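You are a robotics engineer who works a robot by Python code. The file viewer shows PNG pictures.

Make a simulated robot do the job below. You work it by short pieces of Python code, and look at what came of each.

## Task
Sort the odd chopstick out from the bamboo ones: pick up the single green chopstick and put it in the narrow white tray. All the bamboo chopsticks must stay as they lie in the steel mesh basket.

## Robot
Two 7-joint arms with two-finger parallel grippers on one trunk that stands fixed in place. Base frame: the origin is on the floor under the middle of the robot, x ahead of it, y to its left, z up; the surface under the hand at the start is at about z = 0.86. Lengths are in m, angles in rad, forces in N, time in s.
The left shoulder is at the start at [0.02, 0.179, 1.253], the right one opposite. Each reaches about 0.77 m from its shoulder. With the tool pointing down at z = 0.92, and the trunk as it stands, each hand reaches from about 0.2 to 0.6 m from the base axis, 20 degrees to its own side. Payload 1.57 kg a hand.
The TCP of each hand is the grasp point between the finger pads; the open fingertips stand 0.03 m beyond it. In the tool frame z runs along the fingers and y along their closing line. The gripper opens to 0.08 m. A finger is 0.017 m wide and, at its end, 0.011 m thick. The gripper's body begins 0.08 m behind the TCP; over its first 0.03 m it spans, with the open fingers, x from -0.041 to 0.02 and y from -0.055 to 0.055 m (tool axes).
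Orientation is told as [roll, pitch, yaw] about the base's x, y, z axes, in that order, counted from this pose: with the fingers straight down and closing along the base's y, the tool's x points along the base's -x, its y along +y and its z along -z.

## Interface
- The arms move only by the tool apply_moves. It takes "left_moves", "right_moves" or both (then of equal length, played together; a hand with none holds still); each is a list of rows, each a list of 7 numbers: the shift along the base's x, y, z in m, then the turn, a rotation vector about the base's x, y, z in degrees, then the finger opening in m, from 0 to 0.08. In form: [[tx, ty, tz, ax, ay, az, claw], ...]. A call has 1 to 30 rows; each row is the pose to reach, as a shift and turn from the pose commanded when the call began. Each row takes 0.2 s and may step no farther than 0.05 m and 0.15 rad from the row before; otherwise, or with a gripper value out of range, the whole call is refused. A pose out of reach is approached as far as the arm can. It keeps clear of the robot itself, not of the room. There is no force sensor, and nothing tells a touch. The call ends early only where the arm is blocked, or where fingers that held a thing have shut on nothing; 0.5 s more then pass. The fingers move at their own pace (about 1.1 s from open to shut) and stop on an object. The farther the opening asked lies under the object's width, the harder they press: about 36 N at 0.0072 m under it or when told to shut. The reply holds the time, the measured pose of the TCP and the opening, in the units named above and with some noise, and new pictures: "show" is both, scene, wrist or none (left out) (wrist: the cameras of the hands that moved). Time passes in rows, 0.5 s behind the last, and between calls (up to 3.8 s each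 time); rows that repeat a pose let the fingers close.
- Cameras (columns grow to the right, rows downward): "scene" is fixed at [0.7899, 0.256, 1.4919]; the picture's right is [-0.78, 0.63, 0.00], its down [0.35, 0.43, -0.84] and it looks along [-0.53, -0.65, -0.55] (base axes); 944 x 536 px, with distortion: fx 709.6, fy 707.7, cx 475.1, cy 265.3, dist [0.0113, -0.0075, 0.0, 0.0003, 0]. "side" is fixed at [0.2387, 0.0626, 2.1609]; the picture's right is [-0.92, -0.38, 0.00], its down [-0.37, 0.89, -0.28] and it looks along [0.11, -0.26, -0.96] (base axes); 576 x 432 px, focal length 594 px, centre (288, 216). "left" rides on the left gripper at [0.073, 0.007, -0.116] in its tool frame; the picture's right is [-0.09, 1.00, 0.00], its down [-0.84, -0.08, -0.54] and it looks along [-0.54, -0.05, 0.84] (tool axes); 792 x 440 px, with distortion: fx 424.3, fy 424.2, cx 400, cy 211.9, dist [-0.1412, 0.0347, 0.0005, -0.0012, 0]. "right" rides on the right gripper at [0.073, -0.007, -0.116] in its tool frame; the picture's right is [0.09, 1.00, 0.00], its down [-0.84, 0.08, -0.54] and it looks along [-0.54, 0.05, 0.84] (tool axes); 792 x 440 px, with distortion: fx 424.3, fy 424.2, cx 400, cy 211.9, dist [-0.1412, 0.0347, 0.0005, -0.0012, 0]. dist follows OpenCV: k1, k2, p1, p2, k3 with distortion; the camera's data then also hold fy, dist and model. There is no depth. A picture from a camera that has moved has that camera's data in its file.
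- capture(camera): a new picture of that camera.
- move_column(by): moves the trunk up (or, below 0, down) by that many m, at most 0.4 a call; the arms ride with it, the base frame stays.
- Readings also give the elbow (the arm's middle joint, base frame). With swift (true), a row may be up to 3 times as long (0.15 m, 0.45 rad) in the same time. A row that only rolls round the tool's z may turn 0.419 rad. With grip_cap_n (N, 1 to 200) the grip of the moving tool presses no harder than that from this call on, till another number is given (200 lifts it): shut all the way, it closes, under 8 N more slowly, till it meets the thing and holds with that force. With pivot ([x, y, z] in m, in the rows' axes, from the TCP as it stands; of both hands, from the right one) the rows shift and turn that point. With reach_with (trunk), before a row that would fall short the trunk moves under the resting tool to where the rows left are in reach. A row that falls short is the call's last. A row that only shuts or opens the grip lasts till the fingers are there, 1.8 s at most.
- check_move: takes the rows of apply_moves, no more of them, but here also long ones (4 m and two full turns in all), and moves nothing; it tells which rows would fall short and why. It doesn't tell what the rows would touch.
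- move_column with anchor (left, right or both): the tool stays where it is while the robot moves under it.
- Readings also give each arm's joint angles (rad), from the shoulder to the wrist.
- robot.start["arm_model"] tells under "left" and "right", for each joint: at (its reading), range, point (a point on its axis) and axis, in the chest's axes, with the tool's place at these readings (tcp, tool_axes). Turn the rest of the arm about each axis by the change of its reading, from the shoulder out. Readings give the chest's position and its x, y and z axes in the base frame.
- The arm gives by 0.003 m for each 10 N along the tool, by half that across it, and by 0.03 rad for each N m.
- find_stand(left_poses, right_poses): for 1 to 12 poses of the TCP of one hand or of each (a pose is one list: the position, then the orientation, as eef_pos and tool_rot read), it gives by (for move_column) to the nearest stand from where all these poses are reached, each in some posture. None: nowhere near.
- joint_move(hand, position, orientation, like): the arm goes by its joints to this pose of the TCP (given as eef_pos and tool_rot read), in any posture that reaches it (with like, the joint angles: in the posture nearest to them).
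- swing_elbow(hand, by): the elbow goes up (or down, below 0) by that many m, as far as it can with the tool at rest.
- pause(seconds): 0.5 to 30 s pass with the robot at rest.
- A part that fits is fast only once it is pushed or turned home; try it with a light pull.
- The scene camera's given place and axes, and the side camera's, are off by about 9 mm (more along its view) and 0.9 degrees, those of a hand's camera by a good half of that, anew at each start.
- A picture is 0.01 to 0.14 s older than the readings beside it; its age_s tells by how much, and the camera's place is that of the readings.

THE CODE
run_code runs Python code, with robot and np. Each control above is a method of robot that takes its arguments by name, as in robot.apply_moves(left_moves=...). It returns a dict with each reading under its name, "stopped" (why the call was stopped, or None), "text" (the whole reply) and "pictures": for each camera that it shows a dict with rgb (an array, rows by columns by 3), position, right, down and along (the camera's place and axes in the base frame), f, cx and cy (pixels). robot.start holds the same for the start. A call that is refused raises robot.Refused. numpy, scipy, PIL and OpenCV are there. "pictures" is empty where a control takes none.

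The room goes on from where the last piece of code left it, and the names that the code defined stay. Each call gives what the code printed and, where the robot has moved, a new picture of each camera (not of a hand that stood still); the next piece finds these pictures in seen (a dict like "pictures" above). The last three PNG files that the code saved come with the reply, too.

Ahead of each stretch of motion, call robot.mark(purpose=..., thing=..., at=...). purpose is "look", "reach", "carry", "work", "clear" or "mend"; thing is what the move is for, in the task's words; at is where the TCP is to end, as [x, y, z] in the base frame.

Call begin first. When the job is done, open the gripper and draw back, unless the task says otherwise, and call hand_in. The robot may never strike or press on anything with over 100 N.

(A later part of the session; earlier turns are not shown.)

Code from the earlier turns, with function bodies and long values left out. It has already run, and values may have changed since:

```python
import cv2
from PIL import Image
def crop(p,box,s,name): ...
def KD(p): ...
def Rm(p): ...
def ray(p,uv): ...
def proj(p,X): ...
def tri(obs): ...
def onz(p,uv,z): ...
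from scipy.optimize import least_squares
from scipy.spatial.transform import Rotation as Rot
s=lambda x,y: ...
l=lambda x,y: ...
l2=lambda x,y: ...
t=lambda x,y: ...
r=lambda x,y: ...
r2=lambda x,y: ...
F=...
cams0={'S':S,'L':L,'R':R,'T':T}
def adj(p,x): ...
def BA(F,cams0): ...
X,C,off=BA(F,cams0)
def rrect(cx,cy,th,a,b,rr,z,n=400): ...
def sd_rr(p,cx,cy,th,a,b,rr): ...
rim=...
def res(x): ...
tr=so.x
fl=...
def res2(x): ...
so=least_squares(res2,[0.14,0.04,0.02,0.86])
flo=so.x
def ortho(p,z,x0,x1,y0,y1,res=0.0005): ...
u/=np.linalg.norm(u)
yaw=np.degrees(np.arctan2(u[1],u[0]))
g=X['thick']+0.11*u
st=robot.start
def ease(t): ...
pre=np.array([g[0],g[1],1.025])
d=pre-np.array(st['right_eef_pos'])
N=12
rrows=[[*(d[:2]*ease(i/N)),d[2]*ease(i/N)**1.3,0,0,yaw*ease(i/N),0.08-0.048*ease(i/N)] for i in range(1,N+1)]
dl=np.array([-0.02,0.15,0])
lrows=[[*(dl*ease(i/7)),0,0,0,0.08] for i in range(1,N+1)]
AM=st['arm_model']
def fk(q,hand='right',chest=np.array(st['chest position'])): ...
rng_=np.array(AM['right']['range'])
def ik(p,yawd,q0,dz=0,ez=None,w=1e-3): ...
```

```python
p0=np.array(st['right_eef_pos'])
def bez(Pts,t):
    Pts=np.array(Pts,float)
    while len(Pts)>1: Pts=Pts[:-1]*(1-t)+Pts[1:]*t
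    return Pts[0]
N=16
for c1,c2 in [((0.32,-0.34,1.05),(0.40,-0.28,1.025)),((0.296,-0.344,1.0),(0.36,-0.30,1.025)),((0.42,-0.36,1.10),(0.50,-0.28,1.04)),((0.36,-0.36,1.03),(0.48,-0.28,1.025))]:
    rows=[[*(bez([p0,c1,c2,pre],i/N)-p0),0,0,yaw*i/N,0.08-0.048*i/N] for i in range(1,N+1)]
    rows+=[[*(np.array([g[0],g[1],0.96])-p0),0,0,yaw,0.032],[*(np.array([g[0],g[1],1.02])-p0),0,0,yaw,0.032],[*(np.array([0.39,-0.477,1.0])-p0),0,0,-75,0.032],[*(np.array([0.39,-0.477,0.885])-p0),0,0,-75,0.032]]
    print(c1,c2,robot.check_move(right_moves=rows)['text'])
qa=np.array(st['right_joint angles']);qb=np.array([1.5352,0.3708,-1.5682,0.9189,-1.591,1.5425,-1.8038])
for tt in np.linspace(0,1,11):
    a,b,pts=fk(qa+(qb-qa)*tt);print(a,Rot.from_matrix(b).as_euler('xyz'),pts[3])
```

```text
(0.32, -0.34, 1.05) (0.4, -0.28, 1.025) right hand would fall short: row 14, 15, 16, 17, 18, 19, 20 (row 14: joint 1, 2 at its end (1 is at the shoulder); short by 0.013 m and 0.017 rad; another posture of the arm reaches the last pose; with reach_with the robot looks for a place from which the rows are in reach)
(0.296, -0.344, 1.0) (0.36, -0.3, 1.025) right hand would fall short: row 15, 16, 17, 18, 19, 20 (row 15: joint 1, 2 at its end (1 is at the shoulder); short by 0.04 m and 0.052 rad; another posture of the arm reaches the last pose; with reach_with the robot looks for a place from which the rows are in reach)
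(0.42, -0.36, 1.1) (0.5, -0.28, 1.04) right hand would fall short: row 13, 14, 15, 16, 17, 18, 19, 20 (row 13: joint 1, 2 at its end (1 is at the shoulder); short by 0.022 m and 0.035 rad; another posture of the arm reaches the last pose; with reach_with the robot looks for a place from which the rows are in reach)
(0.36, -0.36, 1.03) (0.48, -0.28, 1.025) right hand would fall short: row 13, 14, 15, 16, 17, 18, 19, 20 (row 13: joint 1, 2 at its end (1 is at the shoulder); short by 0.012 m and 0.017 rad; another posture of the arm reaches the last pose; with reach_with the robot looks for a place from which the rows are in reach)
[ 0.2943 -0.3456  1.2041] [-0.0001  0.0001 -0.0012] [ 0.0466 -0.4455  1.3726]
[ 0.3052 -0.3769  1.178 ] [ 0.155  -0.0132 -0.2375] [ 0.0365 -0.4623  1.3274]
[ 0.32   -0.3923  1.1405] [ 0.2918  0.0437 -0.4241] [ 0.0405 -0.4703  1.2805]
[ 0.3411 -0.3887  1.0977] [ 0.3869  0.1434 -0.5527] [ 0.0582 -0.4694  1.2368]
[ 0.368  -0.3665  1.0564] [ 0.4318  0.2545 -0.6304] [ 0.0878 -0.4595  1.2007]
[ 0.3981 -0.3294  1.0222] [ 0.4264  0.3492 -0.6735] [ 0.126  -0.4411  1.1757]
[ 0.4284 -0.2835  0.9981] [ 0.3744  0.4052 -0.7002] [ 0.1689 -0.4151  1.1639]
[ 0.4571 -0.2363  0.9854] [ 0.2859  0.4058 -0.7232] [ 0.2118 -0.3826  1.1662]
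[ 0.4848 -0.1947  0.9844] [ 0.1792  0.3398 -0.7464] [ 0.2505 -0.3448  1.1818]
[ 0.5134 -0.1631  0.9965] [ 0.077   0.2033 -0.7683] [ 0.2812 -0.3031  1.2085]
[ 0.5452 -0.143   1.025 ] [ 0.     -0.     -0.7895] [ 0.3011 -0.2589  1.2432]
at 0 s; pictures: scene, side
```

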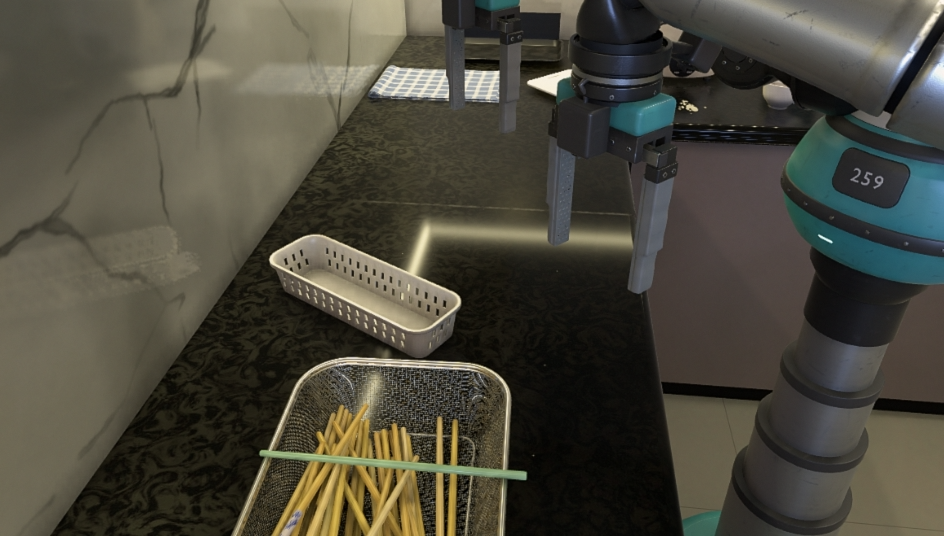

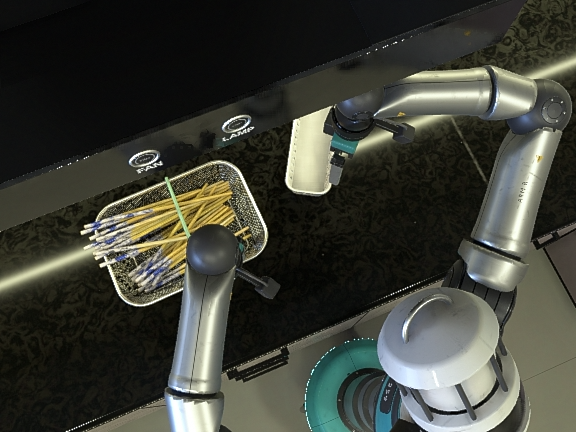

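```python
hi=np.array([g[0],g[1],1.075])
qb,err,el=ik(hi,yaw,qb);print(qb,err,el)
zmin=min(fk(qa+(qb-qa)*tt)[0][2] for tt in np.linspace(0,1,21));print(zmin)
dl=np.array([-0.02,0.15,0])
lrows=[[*(dl*ease(i/6)),0,0,0,0.08] for i in range(1,7)]
print(robot.check_move(left_moves=lrows)['text'])
robot.mark(purpose='clear',thing='green chopstick',at=list(np.array(st['left_eef_pos'])+dl))
o=robot.apply_moves(left_moves=lrows);print(o['text'])
assert o['stopped'] is None
robot.mark(purpose='reach',thing='green chopstick',at=list(hi))
o=robot.joint_move(hand='right',position=list(hi),orientation=[0,0,float(np.radians(yaw))],like=list(qb));print(o['text'])
```

```text
[ 1.6206  0.3676 -1.5455  0.9122 -1.5605  1.6335 -1.8066] 5.191284505916636e-07 [ 0.3011 -0.258   1.2679]
1.0174313385461191
every row is in reach
time: 1.8
left_eef_pos: [0.3735, 0.0804, 1.1868]
left_tool_rot: [-0.002, -0.001, -0.001]
left_gripper_width: 0.0802
left_joint angles: [1.852, 0.593, -1.436, 1.791, -1.272, 1.798, -1.894]
left_elbow: [0.2654, 0.3184, 1.3292]
right_eef_pos: [0.2958, -0.3443, 1.2043]
right_tool_rot: [0.0, 0.0, 0.002]
right_gripper_width: 0.08
right_joint angles: [0.0, 1.965, 0.3, 1.963, -1.091, 1.676, -2.663]
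right_elbow: [0.0466, -0.4429, 1.3732]
left joints allow a turn about the tool's z of: [1.047, -5.411]
trunk travel left (down, up): [-0.306, 0.264]
chest position: [-0.0005, -0.0006, 1.2536]
chest axes: [[1.0, 0.0, 0.0], [0.0, 1.0, 0.0001], [0.0, -0.0001, 1.0]]
time: 5.3
left_eef_pos: [0.3734, 0.0808, 1.1869]
left_tool_rot: [0.0, -0.001, -0.001]
left_gripper_width: 0.0802
left_joint angles: [1.857, 0.593, -1.433, 1.787, -1.269, 1.803, -1.894]
left_elbow: [0.2654, 0.3184, 1.3292]
right_eef_pos: [0.5445, -0.1431, 1.0746]
right_tool_rot: [0.0, 0.005, -0.789]
right_gripper_width: 0.08
right_joint angles: [1.609, 0.368, -1.51, 0.908, -1.585, 1.653, -1.812]
right_elbow: [0.3018, -0.2554, 1.2628]
trunk travel left (down, up): [-0.306, 0.264]
chest position: [0.0006, -0.0001, 1.2527]
chest axes: [[1.0, 0.0, 0.0], [0.0, 1.0, -0.0002], [0.0, 0.0002, 1.0]]
at 5 s; pictures: scene, right, left, side
```

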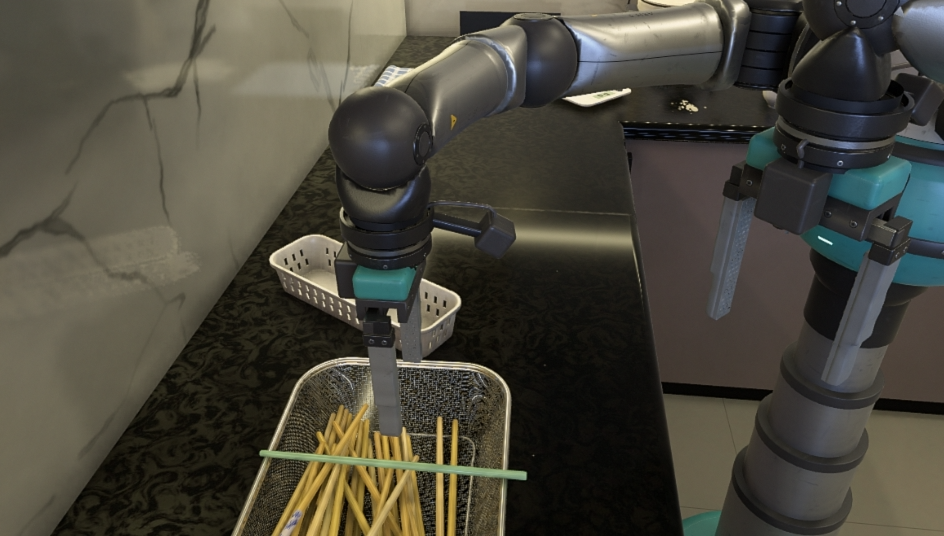

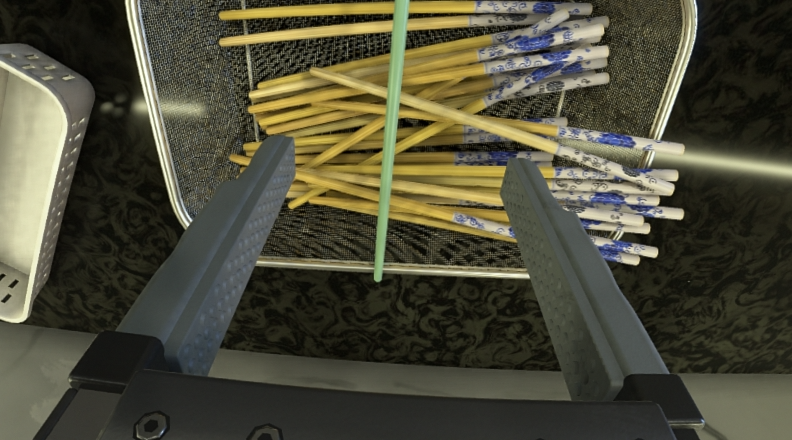

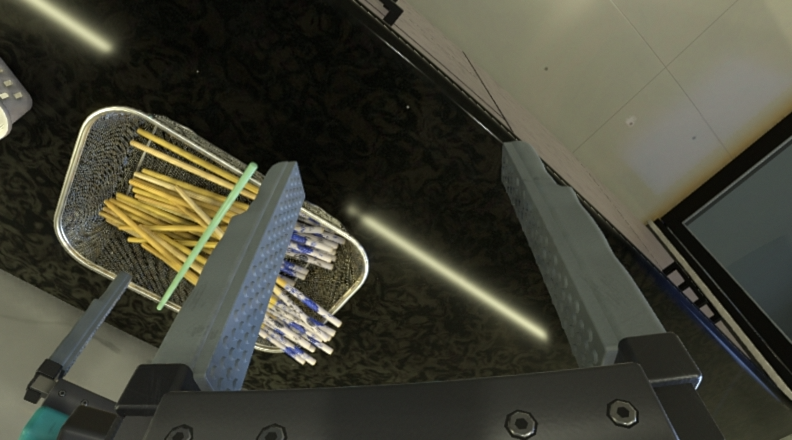

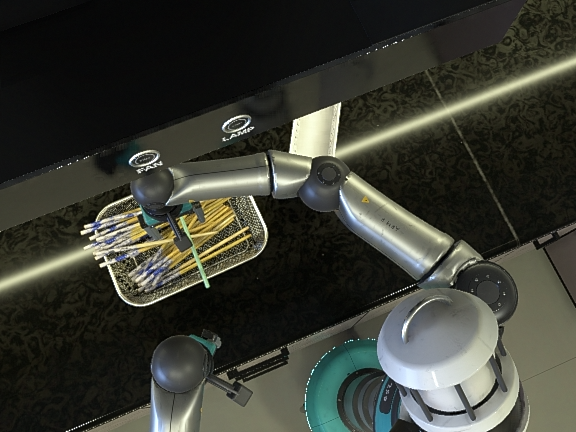

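```python
o1=o;P1=dict(seen)
crop(P1['right'],(180,0,720,300),3,'a.png')
crop(P1['left'],(40,90,380,380),4,'b.png')
crop(P1['scene'],(330,300,470,480),7,'c.png')
for k,c in (('right','R'),('left','L')):
    q=adj(P1[k],off[c])
    print(k,{n:proj(q,X[n])[0].round(1).tolist() for n in 'thick thin A B C D E F G H I J n2 n3 n4'.split()})
print(proj(C['T'],X['thick']))
```

```text
right {'thick': [422.7, -127.1], 'thin': [383.1, 278.3], 'A': [227.2, 16.5], 'B': [226.8, 43.0], 'C': [317.3, 70.0], 'D': [236.5, 156.9], 'E': [295.3, 205.5], 'F': [275.0, 191.9], 'G': [658.1, 250.4], 'H': [638.5, 258.9], 'I': [685.2, 147.2], 'J': [255.3, 96.7], 'n2': [34.9, 66.6], 'n3': [53.7, 77.1], 'n4': [74.1, 77.3]}
left {'thick': [258.0, 165.4], 'thin': [162.6, 308.7], 'A': [141.5, 130.7], 'B': [134.2, 142.6], 'C': [179.1, 186.4], 'D': [108.5, 200.8], 'E': [132.1, 239.9], 'F': [123.0, 228.0], 'G': [317.2, 363.2], 'H': [306.2, 362.3], 'I': [342.9, 325.1], 'J': [137.5, 173.9], 'n2': [-1.9, 83.3], 'n3': [8.5, 95.5], 'n4': [22.2, 95.1]}
[[206.9231 287.6925]]
at 5 s; pictures: a.png, b.png, c.png
```

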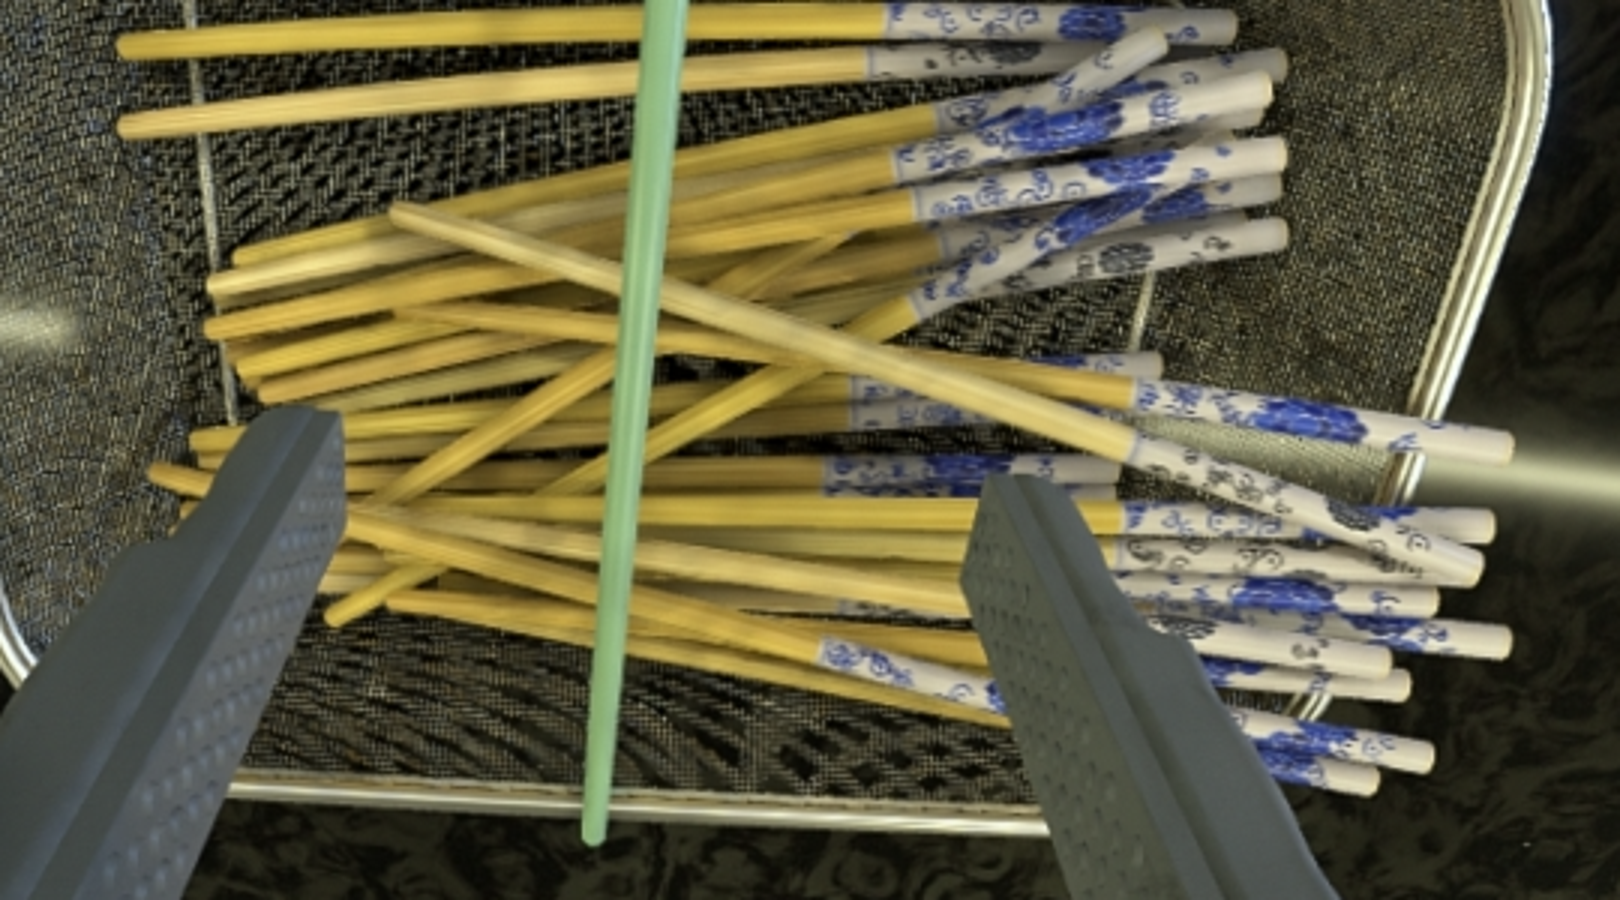

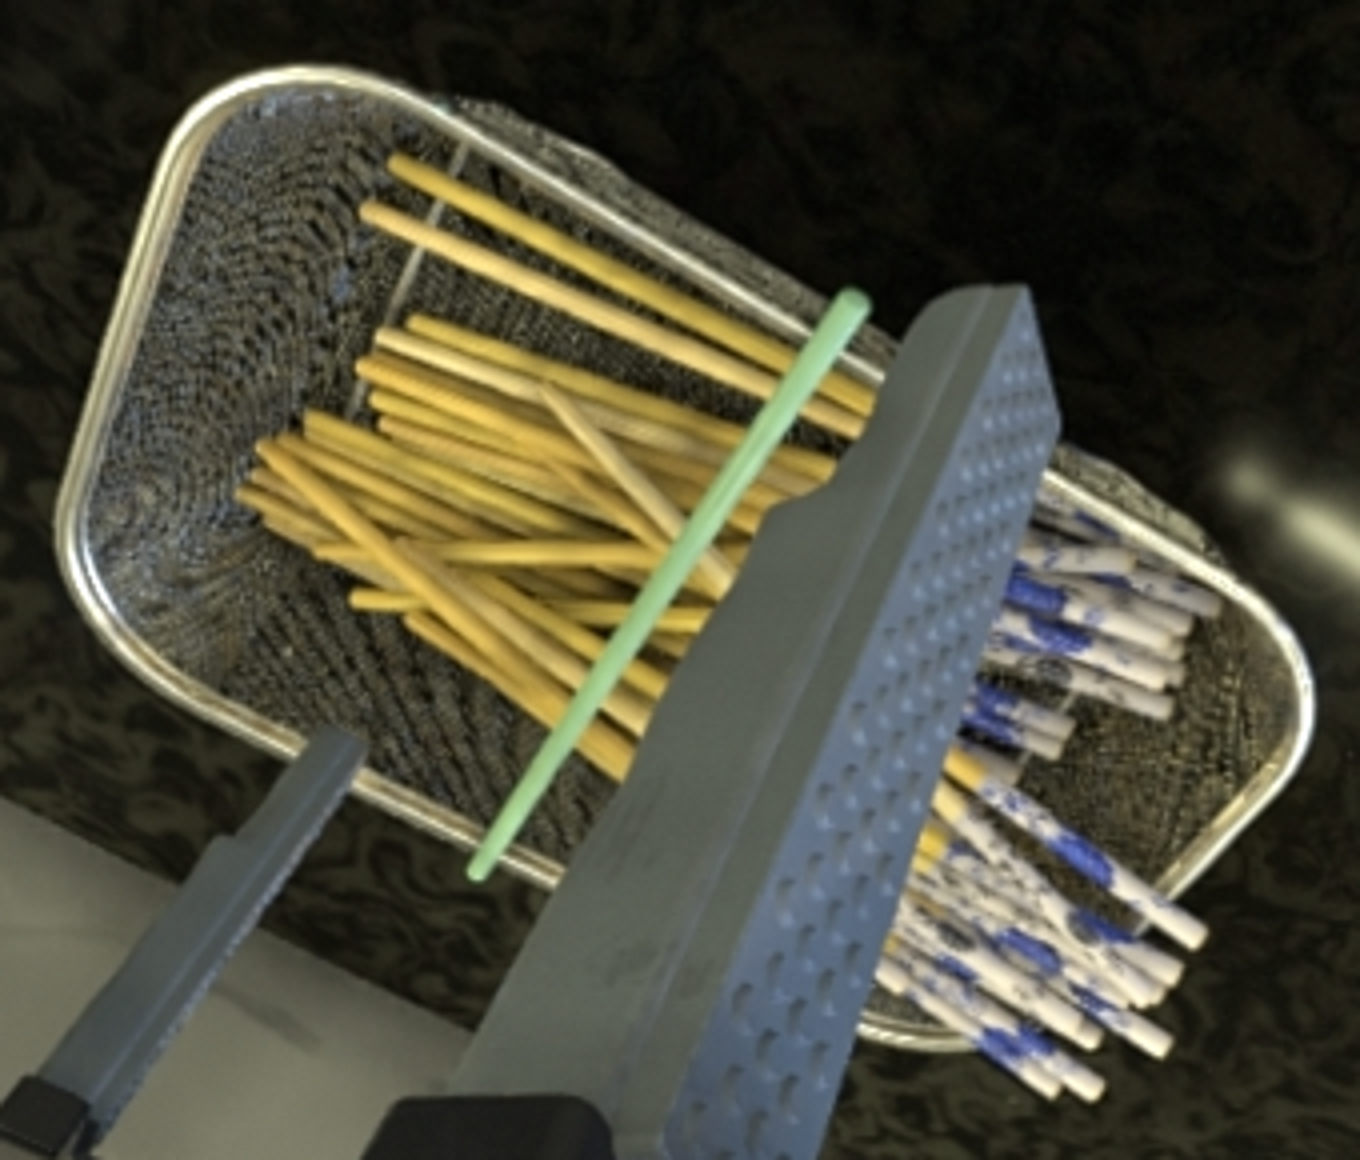

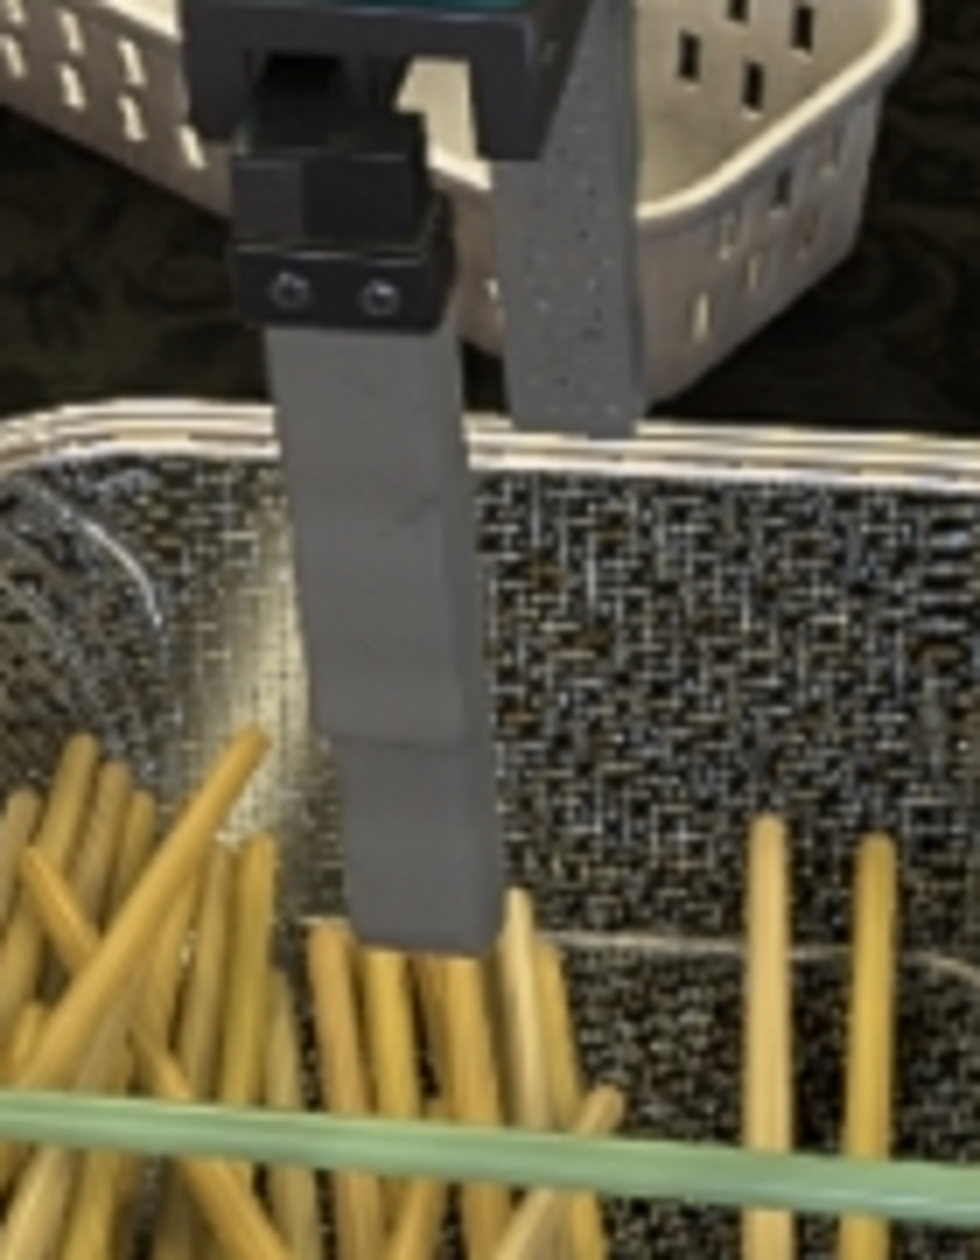

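```python
r3=lambda x,y:('R1',(180+x/3,y/3))
l3=lambda x,y:('L1',(40+x/4,90+y/4))
add={'thick':[l3(857,296),('T',(207.2,287.6))],'thin':[r3(593,842),l3(475,880)],'A':[r3(119,46),l3(391,163)],'B':[r3(119,127),l3(362,209)],
'C':[r3(391,213),l3(543,385)],'D':[r3(150,473),l3(261,445)],'E':[r3(328,618),l3(351,599)],'F':[l3(316,552)],'G':[r3(1433,758),l3(1100,1090)],'H':[r3(1378,781),l3(1057,1089)],
'I':[r3(1513,448),l3(1202,938)],'J':[r3(209,289),l3(378,336)]}
F2={k:v+add.get(k,[]) for k,v in F.items()}
F2['J']=[x for x in F2['J'] if x[0]!='R']
cams1=dict(cams0,R1=P1['right'],L1=P1['left'])
def BA2(F,cams0,known=[]):
    names=list(F); ids='SLRT'; hk=[k for k in cams0 if k[0] in 'LR']
    X0=np.array([tri([(cams0[c],uv) for c,uv in F[n]])[0] for n in names])
    sig={'S':(.006,.009),'T':(.006,.009),'L':(.003,.006),'R':(.003,.006)}
    n0=24+6*len(hk)
    def cs(x): return {k:adj(p,x[6*ids.index(k[0]):6*ids.index(k[0])+6]+(x[24+6*hk.index(k):30+6*hk.index(k)] if k in hk else 0)) for k,p in cams0.items()}
    ob={c:[(i,uv) for i,n in enumerate(names) for cc,uv in F[n] if cc==c] for c in cams0}
    def res(x):
        C=cs(x);X=x[n0:].reshape(-1,3);o=[]
        for c,v in ob.items():
            if v: o+=list(((proj(C[c],X[[i for i,_ in v]])-np.array([uv for _,uv in v]))/0.6).ravel())
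        for c,uv,Xk,sg in known: o+=list((proj(C[c],Xk)[0]-uv)/sg)
        for i,k in enumerate(ids):
            o+=list(x[6*i:6*i+3]/sig[k][0])+list(x[6*i+3:6*i+6]/sig[k][1])
        o+=list((x[24:n0].reshape(-1,6)/[.0006,.0006,.0006,.0015,.0015,.0015]).ravel())
        return np.array(o)
    sol=least_squares(res,np.r_[np.zeros(n0),X0.ravel()],x_scale=0.01)
    sd=np.sqrt(np.diag(np.linalg.inv(sol.jac.T@sol.jac)))[n0:].reshape(-1,3)
    X=dict(zip(names,sol.x[n0:].reshape(-1,3)));C=cs(sol.x)
    for i,n in enumerate(names): print(n,X[n],sd[i],[round(float(np.linalg.norm(proj(C[c],X[n])[0]-uv)),1) for c,uv in F[n]])
    print(sol.x[:n0].reshape(-1,6))
    for c,uv,Xk,sg in known: print('known',c,proj(C[c],Xk)[0]-uv)
    return X,C,dict(zip(ids,sol.x[:24].reshape(4,6)))
X,C,off=BA2(F2,cams1)
def tool2base(o,hand,v):
    Rb=Rot.from_euler('xyz',o[hand+'_tool_rot']).as_matrix()@np.diag([-1,1,-1.])
    return np.array(o[hand+'_eef_pos'])+np.atleast_2d(v)@Rb.T
print('S far tip',proj(C['S'],tool2base(o1,'right',[0,-0.04,0.03])),(330+575/7,300+434/7))
print('S near tip',proj(C['S'],tool2base(o1,'right',[[0,0.04,0.03],[0,0.046,0.03],[0,0.051,0.03]])),(330+422/7,300+952/7))
print('R tips',proj(C['R1'],tool2base(o1,'right',[[0.0085,-0.04,0.03],[-0.0085,-0.04,0.03],[0.0085,0.04,0.03],[-0.0085,0.04,0.03]])),r3(340,412),r3(346,520),r3(988,475),r3(961,580))
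print('L1 tip',proj(C['L1'],tool2base(o1,'right',[[0.0085,-0.04,0.03],[-0.0085,-0.04,0.03]])),l3(366,742))
```

```text
thick [ 0.4659 -0.0677  0.9453] [0.0016 0.0018 0.0026] [0.1, 0.1, 0.5, 0.6, 0.3]
thin [ 0.6503 -0.2524  0.944 ] [0.0015 0.0016 0.0028] [0.5, 0.3, 0.9, 0.4, 0.9]
A [ 0.4378 -0.2174  0.8811] [0.0016 0.0018 0.0029] [0.3, 0.2, 0.3, 0.1, 0.2]
B [ 0.4499 -0.2315  0.8823] [0.0016 0.0018 0.0029] [0.1, 0.3, 0.6, 0.1, 0.1]
C [ 0.5075 -0.1935  0.8906] [0.0016 0.0017 0.0027] [0.4, 0.6, 0.1, 0.8, 0.4]
D [ 0.5128 -0.2877  0.8974] [0.0015 0.0016 0.0028] [0.6, 0.6, 0.3, 0.8, 0.2, 0.7]
E [ 0.5744 -0.2872  0.8935] [0.0015 0.0016 0.0029] [0.7, 0.5, 0.4, 0.3, 0.4, 0.5]
F [ 0.5541 -0.2892  0.8956] [0.0015 0.0016 0.0029] [0.6, 0.2, 0.2, 0.5, 0.2]
G [ 0.7576 -0.0696  0.9532] [0.0023 0.0018 0.003 ] [0.0, 0.2, 0.4, 0.1, 0.5]
H [ 0.7571 -0.0843  0.9515] [0.0023 0.0018 0.003 ] [1.0, 0.3, 0.2, 0.8, 0.2]
I [ 0.6894 -0.0224  0.9502] [0.0022 0.0018 0.0029] [0.4, 0.3, 0.3, 0.3]
J [ 0.4908 -0.2467  0.8794] [0.0016 0.0018 0.0029] [0.4, 0.2, 0.3, 0.2]
h1 [ 0.4463 -0.6288  0.8946] [0.0019 0.0021 0.0038] [0.2, 0.2]
h2 [ 0.4317 -0.6328  0.894 ] [0.0019 0.0021 0.0039] [0.1, 0.1]
h3 [ 0.4165 -0.6363  0.8941] [0.0019 0.0021 0.0039] [0.0, 0.0]
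h4 [ 0.4108 -0.6353  0.8756] [0.0019 0.0022 0.004 ] [0.0, 0.0]
h5 [ 0.4256 -0.6308  0.8763] [0.0019 0.0021 0.0039] [0.1, 0.1]
n1 [ 0.3431 -0.3545  0.8959] [0.0018 0.0023 0.0036] [0.2, 0.3]
n2 [ 0.3581 -0.3516  0.8953] [0.0018 0.0022 0.0035] [0.0, 0.0]
n3 [ 0.3725 -0.3484  0.8942] [0.0018 0.0022 0.0034] [0.1, 0.2]
n4 [ 0.3781 -0.3503  0.8754] [0.0018 0.0022 0.0035] [0.1, 0.1]
w1 [ 0.3241 -0.3908  0.8962] [0.0019 0.0025 0.0038] [0.1, 0.1]
w2 [ 0.3294 -0.4012  0.8772] [0.0019 0.0026 0.0039] [0.3, 0.2]
w3 [ 0.3324 -0.4235  0.8954] [0.0019 0.0027 0.0038] [0.2, 0.1]
w4 [ 0.338  -0.4331  0.8772] [0.0019 0.0027 0.004 ] [0.0, 0.0]
v1 [ 0.4069 -0.3694  0.8938] [0.0017 0.0016 0.003 ] [0.1, 0.1]
v2 [ 0.4057 -0.3754  0.875 ] [0.0017 0.0016 0.0031] [0.1, 0.1]
[[ 0.0015  0.0052  0.0087 -0.0041 -0.0065 -0.0046]
 [-0.0018  0.0017 -0.0042 -0.004   0.0042  0.0107]
 [ 0.0016 -0.0009  0.0018 -0.0037 -0.007  -0.0068]
 [ 0.0011 -0.0023  0.0016  0.0031  0.0042 -0.0007]
 [-0.0004 -0.0001 -0.0003 -0.0001 -0.0011 -0.0001]
 [-0.      0.0002 -0.0001 -0.0006 -0.0002 -0.0008]
 [ 0.0001 -0.0002  0.0002  0.0004 -0.0003  0.0004]
 [ 0.0003  0.0002  0.0001 -0.0001  0.0014  0.0007]]
S far tip [[415.8822 361.5568]] (412.1428571428571, 362.0)
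S near tip [[398.3704 424.744 ]
 [396.8968 430.0612]
 [395.6494 434.5619]] (390.2857142857143, 436.0)
R tips [[288.9634 130.9377]
 [290.7151 171.7635]
 [503.7814 150.4066]
 [494.3999 189.4503]] ('R1', (293.3333333333333, 137.33333333333334)) ('R1', (295.3333333333333, 173.33333333333334)) ('R1', (509.3333333333333, 158.33333333333334)) ('R1', (500.3333333333333, 193.33333333333334))
L1 tip [[132.2668 274.1959]
 [126.3994 285.0958]] ('L1', (131.5, 275.5))
at 5 s; pictures: none, as the robot has not moved
```

```python
tb=lambda v,o=o1,h='right':tool2base(o,h,v)[0]
known=[('S',(412.1,362.0),tb([0,-0.04,0.03]),1.0),('S',(390.3,436.0),tb([0,0.051,0.03]),1.5),
('R1',(294.3,155.3),tb([0,-0.04,0.03]),2),('R1',(504.8,175.8),tb([0,0.04,0.03]),2),
('L1',(131.5,275.5),tb([0.008,-0.04,0.03]),1.5),
('L1',l3(1044,357)[1],tb([0,-0.04,0.03],h='left'),2)]
X,C,off=BA2(F2,cams1,known)
def fit_tray():
    so=least_squares(lambda x:[sd_rr(onz(C[c],uv,x[6]),*x[:6]) for c,uv in rim],[0.395,-0.495,np.radians(-75),0.15,0.055,0.02,0.91]);tr=so.x
    s2=least_squares(lambda x:[sd_rr(onz(C[c],uv,x[3]),*tr[:3],*x[:3]) for c,uv in fl],[0.14,0.04,0.02,0.86])
    print('rim',tr,np.degrees(tr[2]),so.fun.std(),'floor',s2.x,s2.fun.std());return tr,s2.x
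tr,flo=fit_tray()
u=(X['thin']-X['thick']);Lc=np.linalg.norm(u);u/=Lc;yaw2=np.degrees(np.arctan2(u[1],u[0]));g=X['thick']+0.11*u;print(Lc,g,yaw2)
for a,b in [((645,2),(688,2)),((619,300),(660,300)),((597,600),(629,600)),((583,825),(607,825))]:
    A_=onz(C['R1'],r3(*a)[1],g[2]);B_=onz(C['R1'],r3(*b)[1],g[2]);m=(A_+B_)/2
    print('dia',np.linalg.norm(A_-B_),'s',(m-X['thick'])@u,'lat',np.cross(u,m-X['thick'])[2])
```

```text
thick [ 0.4633 -0.0672  0.9448] [0.0007 0.0008 0.0011] [0.1, 0.1, 0.5, 0.6, 0.2]
thin [ 0.6477 -0.2517  0.9437] [0.0008 0.0009 0.0012] [0.4, 0.3, 0.8, 0.4, 1.0]
A [ 0.4355 -0.2174  0.8803] [0.0008 0.001  0.0015] [0.3, 0.2, 0.3, 0.1, 0.2]
B [ 0.4476 -0.2314  0.8816] [0.0008 0.001  0.0015] [0.1, 0.3, 0.6, 0.1, 0.1]
C [ 0.505  -0.1932  0.8901] [0.0007 0.0008 0.0012] [0.5, 0.6, 0.0, 0.9, 0.5]
D [ 0.5105 -0.2875  0.8967] [0.0007 0.0009 0.0013] [0.7, 0.6, 0.3, 0.8, 0.1, 0.6]
E [ 0.5721 -0.2868  0.893 ] [0.0008 0.0009 0.0013] [0.7, 0.5, 0.4, 0.3, 0.5, 0.6]
F [ 0.5518 -0.2889  0.8951] [0.0008 0.0009 0.0013] [0.6, 0.2, 0.2, 0.5, 0.2]
G [ 0.7548 -0.0689  0.9528] [0.0016 0.0009 0.0018] [0.1, 0.1, 0.3, 0.2, 0.5]
H [ 0.7543 -0.0836  0.9511] [0.0016 0.0009 0.0018] [1.1, 0.3, 0.1, 0.7, 0.1]
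I [ 0.6869 -0.0218  0.9495] [0.0014 0.0009 0.0018] [0.4, 0.3, 0.3, 0.3]
J [ 0.4885 -0.2465  0.8788] [0.0007 0.0011 0.0015] [0.4, 0.2, 0.3, 0.2]
h1 [ 0.4449 -0.6286  0.8939] [0.0015 0.0019 0.0026] [0.3, 0.2]
h2 [ 0.4303 -0.6327  0.8934] [0.0015 0.002  0.0026] [0.1, 0.1]
h3 [ 0.4152 -0.6363  0.8934] [0.0015 0.002  0.0027] [0.0, 0.0]
h4 [ 0.4094 -0.6353  0.8749] [0.0015 0.002  0.0028] [0.1, 0.1]
h5 [ 0.4243 -0.6308  0.8755] [0.0015 0.002  0.0027] [0.1, 0.1]
n1 [ 0.3408 -0.3551  0.8944] [0.0011 0.0019 0.0024] [0.2, 0.3]
n2 [ 0.3558 -0.3521  0.8939] [0.0011 0.0018 0.0023] [0.0, 0.0]
n3 [ 0.3703 -0.3488  0.8929] [0.001  0.0018 0.0023] [0.1, 0.2]
n4 [ 0.3758 -0.3507  0.8741] [0.001  0.0018 0.0023] [0.1, 0.1]
w1 [ 0.3217 -0.3916  0.8945] [0.0012 0.0022 0.0027] [0.1, 0.1]
w2 [ 0.3271 -0.4021  0.8755] [0.0012 0.0023 0.0028] [0.3, 0.2]
w3 [ 0.3301 -0.4245  0.8937] [0.0012 0.0024 0.0027] [0.2, 0.2]
w4 [ 0.3358 -0.4342  0.8755] [0.0012 0.0025 0.0028] [0.1, 0.0]
v1 [ 0.405  -0.3695  0.8929] [0.001  0.0011 0.0017] [0.0, 0.0]
v2 [ 0.4038 -0.3755  0.8741] [0.001  0.0011 0.0017] [0.2, 0.2]
[[ 0.0072  0.0042  0.0113 -0.0054 -0.0108 -0.0033]
 [-0.0011 -0.0011 -0.005  -0.0045  0.0033  0.0094]
 [-0.0002 -0.0023  0.0011 -0.0021 -0.0037 -0.0081]
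 [ 0.0016 -0.0018  0.0014  0.0027  0.0055 -0.0023]
 [-0.0004 -0.0001 -0.0004 -0.0002 -0.0011 -0.0001]
 [ 0.0002  0.0002 -0.0002 -0.0008  0.0004 -0.001 ]
 [-0.0002 -0.0003  0.0003  0.0007 -0.0006  0.0005]
 [ 0.0004  0.      0.0002 -0.0001  0.0013  0.0007]]
known S [0.6471 0.0891]
known S [ 1.4238 -0.4606]
known R1 [0.2728 1.3969]
known R1 [-1.889  -0.3083]
known L1 [0.9026 1.6333]
known L1 [ 0.5843 -1.4469]
rim [ 0.3926 -0.4931 -1.3103  0.1501  0.0492  0.0281  0.9123] -75.07242091404258 0.0006992906436153506 floor [0.1382 0.0382 0.0191 0.8595] 0.0012843068356567942
0.2608464588302456 [ 0.5411 -0.145   0.9443] -45.014021206895954
dia 0.007652827540140136 s 0.062099968077172704 lat -0.00021988326784310244
dia 0.008083665315022455 s 0.11777642854823674 lat -0.0002885017991084843
dia 0.007189768969551242 s 0.18724508390484335 lat -0.00035798904297937306
dia 0.006092932369344602 s 0.254107937008253 lat -5.4974237940513815e-05
at 5 s; pictures: none, as the robot has not moved
```

```python
sg=0.118
g=X['thick']+sg*u
G=np.array([g[0],g[1],g[2]+0.0225])
cur=np.array(o1['right_eef_pos']);d=G-cur;N=7
rows=[[*(d[:2]*ease(i/5)),d[2]*ease(i/N),0,0,(yaw2-yaw)*ease(i/5),0.08-0.054*min(1,i/4)] for i in range(1,N+1)]
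ut=np.array([np.cos(tr[2]),np.sin(tr[2]),0])
Pl=np.array([tr[0],tr[1],flo[3]+0.033])-(Lc/2-sg)*ut
dy=np.degrees(tr[2])-yaw
ck=robot.check_move(right_moves=rows+[[*(d+[0,0,0.06]),0,0,0,0.026],[*(Pl-cur+[0,0,0.11]),0,0,dy,0.026],[*(Pl-cur),0,0,dy,0.026]])['text'];print(ck,G,Pl)
if ck.startswith('every'):
    robot.mark(purpose='reach',thing='green chopstick',at=list(G))
    o2=robot.apply_moves(right_moves=rows);print(o2['text'])
    pl=robot.capture(camera='left')['pictures']['left'];crop(pl,(100,130,320,340),5,'b.png')
```

```text
every row is in reach [ 0.5467 -0.1507  0.9668] [ 0.3894 -0.4811  0.8925]
time: 6.9
left_eef_pos: [0.3734, 0.0807, 1.1869]
left_tool_rot: [0.0, -0.001, 0.001]
left_gripper_width: 0.0802
left_joint angles: [1.857, 0.593, -1.433, 1.787, -1.269, 1.803, -1.894]
left_elbow: [0.2634, 0.3184, 1.3267]
right_eef_pos: [0.5448, -0.1484, 0.9675]
right_tool_rot: [-0.002, 0.004, -0.787]
right_gripper_width: 0.0257
right_joint angles: [1.422, 0.361, -1.555, 0.871, -1.651, 1.456, -1.841]
right_elbow: [0.3003, -0.2556, 1.2103]
right joints allow a turn about the tool's z of: [4.887, -1.047]
trunk travel left (down, up): [-0.306, 0.264]
chest position: [0.0007, -0.0002, 1.2527]
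chest axes: [[1.0, 0.0, -0.0001], [0.0, 1.0, -0.0001], [0.0001, 0.0001, 1.0]]
at 7 s; pictures: scene, right, side, b.png
```

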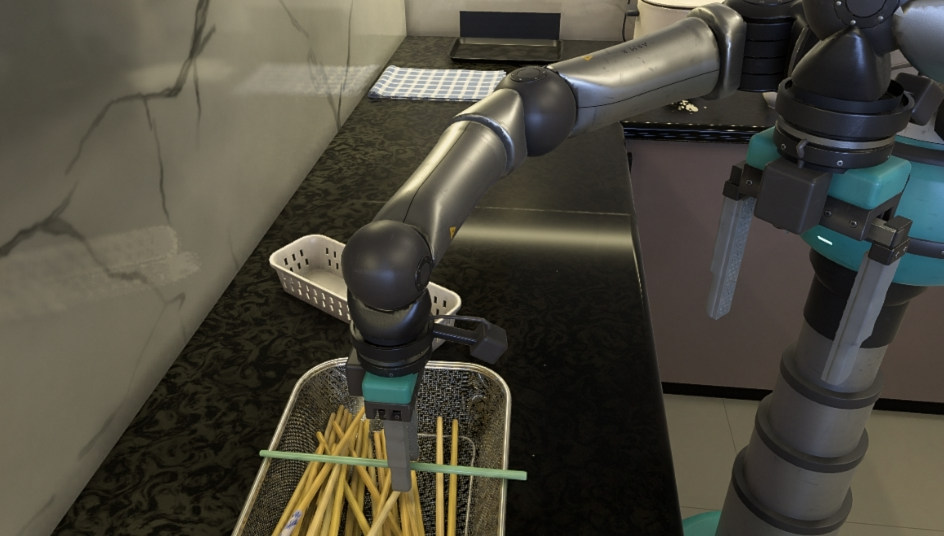

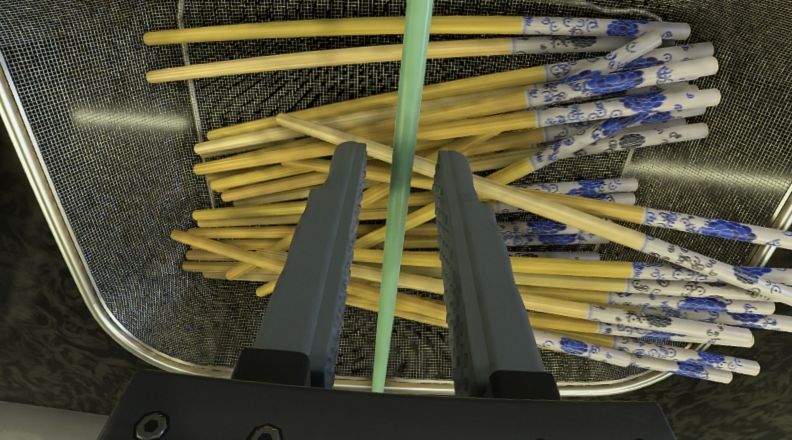

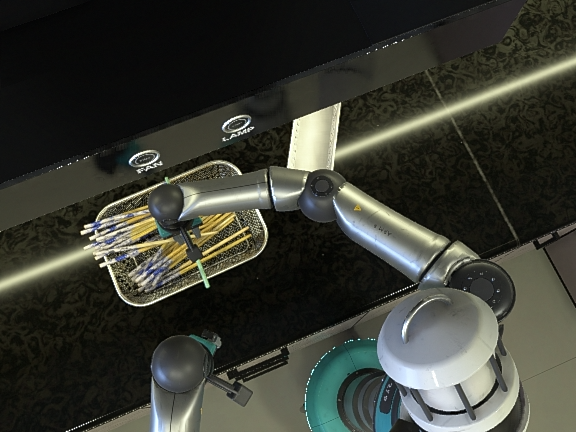

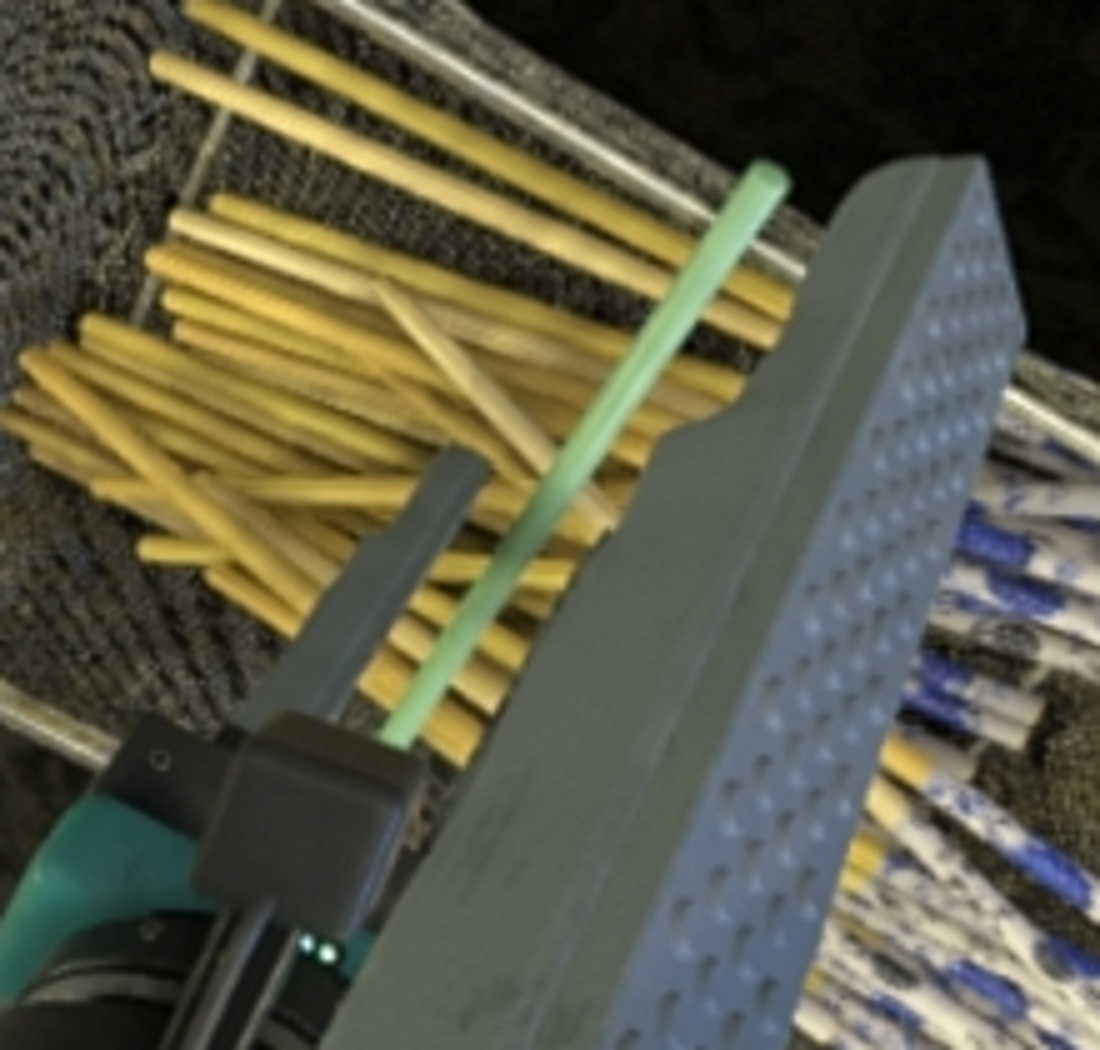

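```python
P2=dict(seen);R2=adj(P2['right'],off['R'])
print({n:proj(R2,X[n])[0].round(1).tolist() for n in 'A B C D E G H J'.split()})
print('near tip',proj(C['S'],tool2base(o2,'right',[[0,0.0128+0.011,0.03]])))
def gmask(p):
    a=p['rgb'].astype(int);return (a[...,1]-a[...,0]>18)&(a[...,1]-a[...,2]>12)
m=gmask(P2['right'])
for v in (20,80,130,240,300,360):
    xs=np.where(m[v,340:460])[0]+340
    if len(xs):
        uv=((xs.min()+xs.max()+1)/2,v+.5);o_,d_=ray(R2,uv)
        n=np.cross(X['thick']-C['S']['position'],X['thin']-C['S']['position'])
        Q=o_+d_*((C['S']['position']-o_)@n)/(d_@n)
        Rb=Rot.from_euler('xyz',o2['right_tool_rot']).as_matrix()@np.diag([-1,1,-1.])
        print(v,len(xs),Q,(Q-o2['right_eef_pos'])@Rb)
```

```text
{'A': [141.9, 40.0], 'B': [144.6, 78.5], 'C': [275.2, 119.9], 'D': [170.2, 235.8], 'E': [255.7, 294.5], 'G': [755.6, 370.6], 'H': [727.9, 379.3], 'J': [193.3, 151.6]}
near tip [[402.3387 490.5687]]
20 25 [ 0.5066 -0.1094  0.9455] [0.0545 0.0005 0.0222]
80 25 [ 0.5196 -0.1226  0.9453] [0.0359 0.0004 0.0224]
130 21 [ 0.5319 -0.1347  0.9454] [0.0187 0.0006 0.0222]
240 17 [ 0.5649 -0.1676  0.9453] [-0.0279  0.0007  0.0221]
300 15 [ 0.5885 -0.1914  0.945 ] [-0.0614  0.0006  0.0223]
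360 13 [ 0.6184 -0.2209  0.9451] [-0.1034  0.001   0.0219]
at 7 s; pictures: none, as the robot has not moved
```

```python
o3=robot.apply_moves(right_moves=[[0,0,0,0,0,0,0.0]],grip_cap_n=20,show='wrist');print(o3['right_gripper_width'],o3['stopped'],o3['right_eef_pos'])
Image.fromarray(o3['pictures']['right']['rgb']).save('a.png')
if 0.003<o3['right_gripper_width']<0.011:
    cur=np.array(o3['right_eef_pos']);sg=(cur-X['thick'])[:2]@u[:2];print(sg)
    Pl=np.array([tr[0],tr[1],flo[3]+0.033])-(Lc/2-sg)*ut
    ab=np.array([Pl[0],Pl[1],0.962]);d=ab-cur;dy=np.degrees(tr[2])-yaw2
    N=20;rows=[]
    for i in range(1,N+1):
        h=ease((i-3)/15);z=0.055*ease(i/6)+(d[2]-0.055)*ease((i-13)/7)
        rows.append([d[0]*h,d[1]*h,z,0,0,dy*h,0.0])
    ck=robot.check_move(right_moves=rows)['text'];print(ck)
    if ck.startswith('every'):
        robot.mark(purpose='carry',thing='green chopstick',at=list(Pl))
        o4=robot.apply_moves(right_moves=rows);print(o4['text'],ab)
```

```text
0.0063 None [0.5449, -0.1488, 0.9675]
0.1153770753377579
every row is in reach
time: 12.8
left_eef_pos: [0.3733, 0.0807, 1.187]
left_tool_rot: [0.0, -0.001, -0.001]
left_gripper_width: 0.0802
left_joint angles: [1.854, 0.595, -1.436, 1.792, -1.272, 1.799, -1.894]
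left_elbow: [0.2647, 0.3197, 1.3288]
right_eef_pos: [0.3886, -0.4815, 0.9627]
right_tool_rot: [-0.002, -0.001, -1.309]
right_gripper_width: 0.0063
right_joint angles: [1.339, 1.283, -1.553, 1.276, -1.576, 1.358, -1.841]
right_elbow: [0.1283, -0.4508, 1.2259]
right joints allow a turn about the tool's z of: [4.712, -1.047]
trunk travel left (down, up): [-0.306, 0.264]
chest position: [0.0006, -0.0003, 1.2544]
chest axes: [[1.0, 0.0, 0.0], [0.0, 1.0, 0.0], [0.0, 0.0, 1.0]] [ 0.3887 -0.4785  0.962 ]
at 13 s; pictures: scene, right, side, a.png
```

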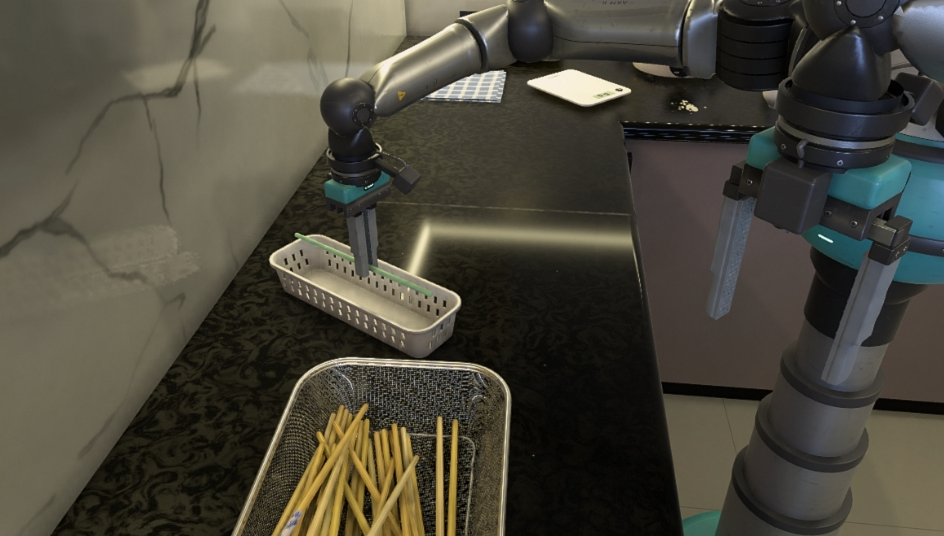

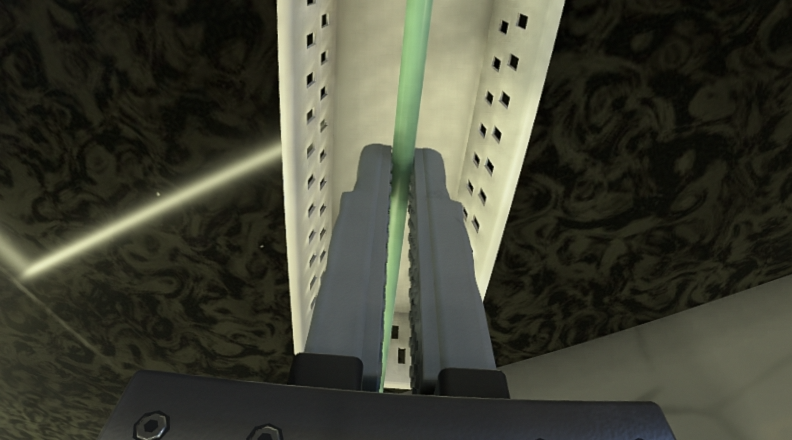

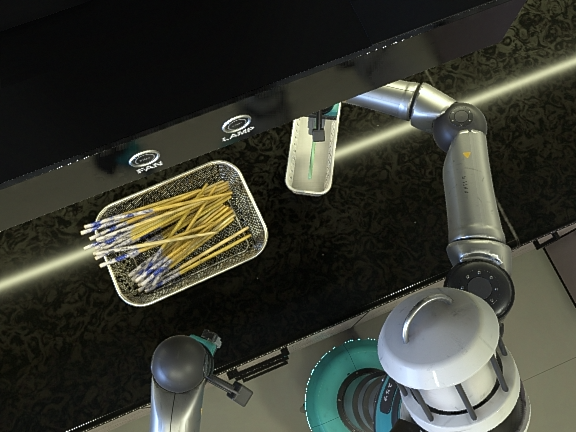

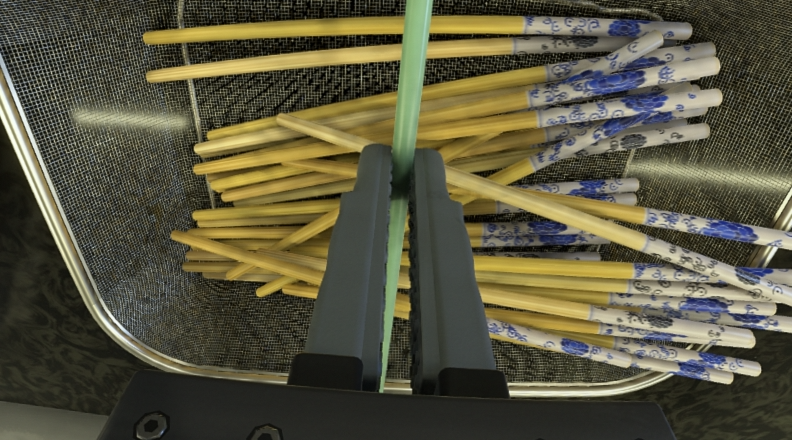

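```python
P4=dict(seen);R4=adj(P4['right'],off['R'])
ends=tool2base(o4,'right',[[sg,0,0.0225],[sg-Lc,0,0.0228]]);print(ends)
print(proj(C['S'],ends),proj(C['T'],ends))
nt=np.array([-ut[1],ut[0],0]);c0=np.array([tr[0],tr[1],0])
print('along',(ends-c0)@ut,'lat',(ends-c0)@nt,'floor half',flo[0])
print('holes',{n:(round(float((X[n]-c0)@ut),4),proj(R4,X[n])[0].round(1).tolist()) for n in ('h2','h5','n2','n4')})
im=cv2.resize(P4['scene']['rgb'][200:370,250:480],None,fx=6,fy=6,interpolation=cv2.INTER_CUBIC)
for q in proj(C['S'],ends): cv2.circle(im,tuple(((q-[250,200])*6).astype(int).tolist()),4,(255,0,0),-1)
Image.fromarray(im).save('a.png')
im=cv2.resize(P4['right']['rgb'],None,fx=2,fy=2,interpolation=cv2.INTER_CUBIC)
for rr in (rrect(*tr),rrect(*tr[:3],*flo)):
    pts=np.concatenate([np.linspace(a,b,max(2,int(np.linalg.norm(a-b)/0.004))) for a,b in zip(rr[:-1],rr[1:])])
    for q in proj(R4,pts):
        if abs(q).max()<2000: cv2.circle(im,tuple((q*2).astype(int).tolist()),2,(255,0,0),-1)
Image.fromarray(im).save('b.png')
```

```text
[[ 0.3587 -0.3701  0.9401]
 [ 0.4262 -0.622   0.94  ]]
[[430.4887 293.4139]
 [294.8698 232.8844]] [[309.4643 179.0037]
 [323.3099  73.5012]]
along [-0.1276  0.1333] lat [-0.001  -0.0007] floor half 0.13823871752741254
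holes {'h2': (0.1447, [377.6, 353.6]), 'h5': (0.1412, [371.5, 329.2]), 'n2': (-0.1457, [440.9, -236.7]), 'n4': (-0.1419, [487.3, -194.7])}
at 13 s; pictures: a.png, b.png
```

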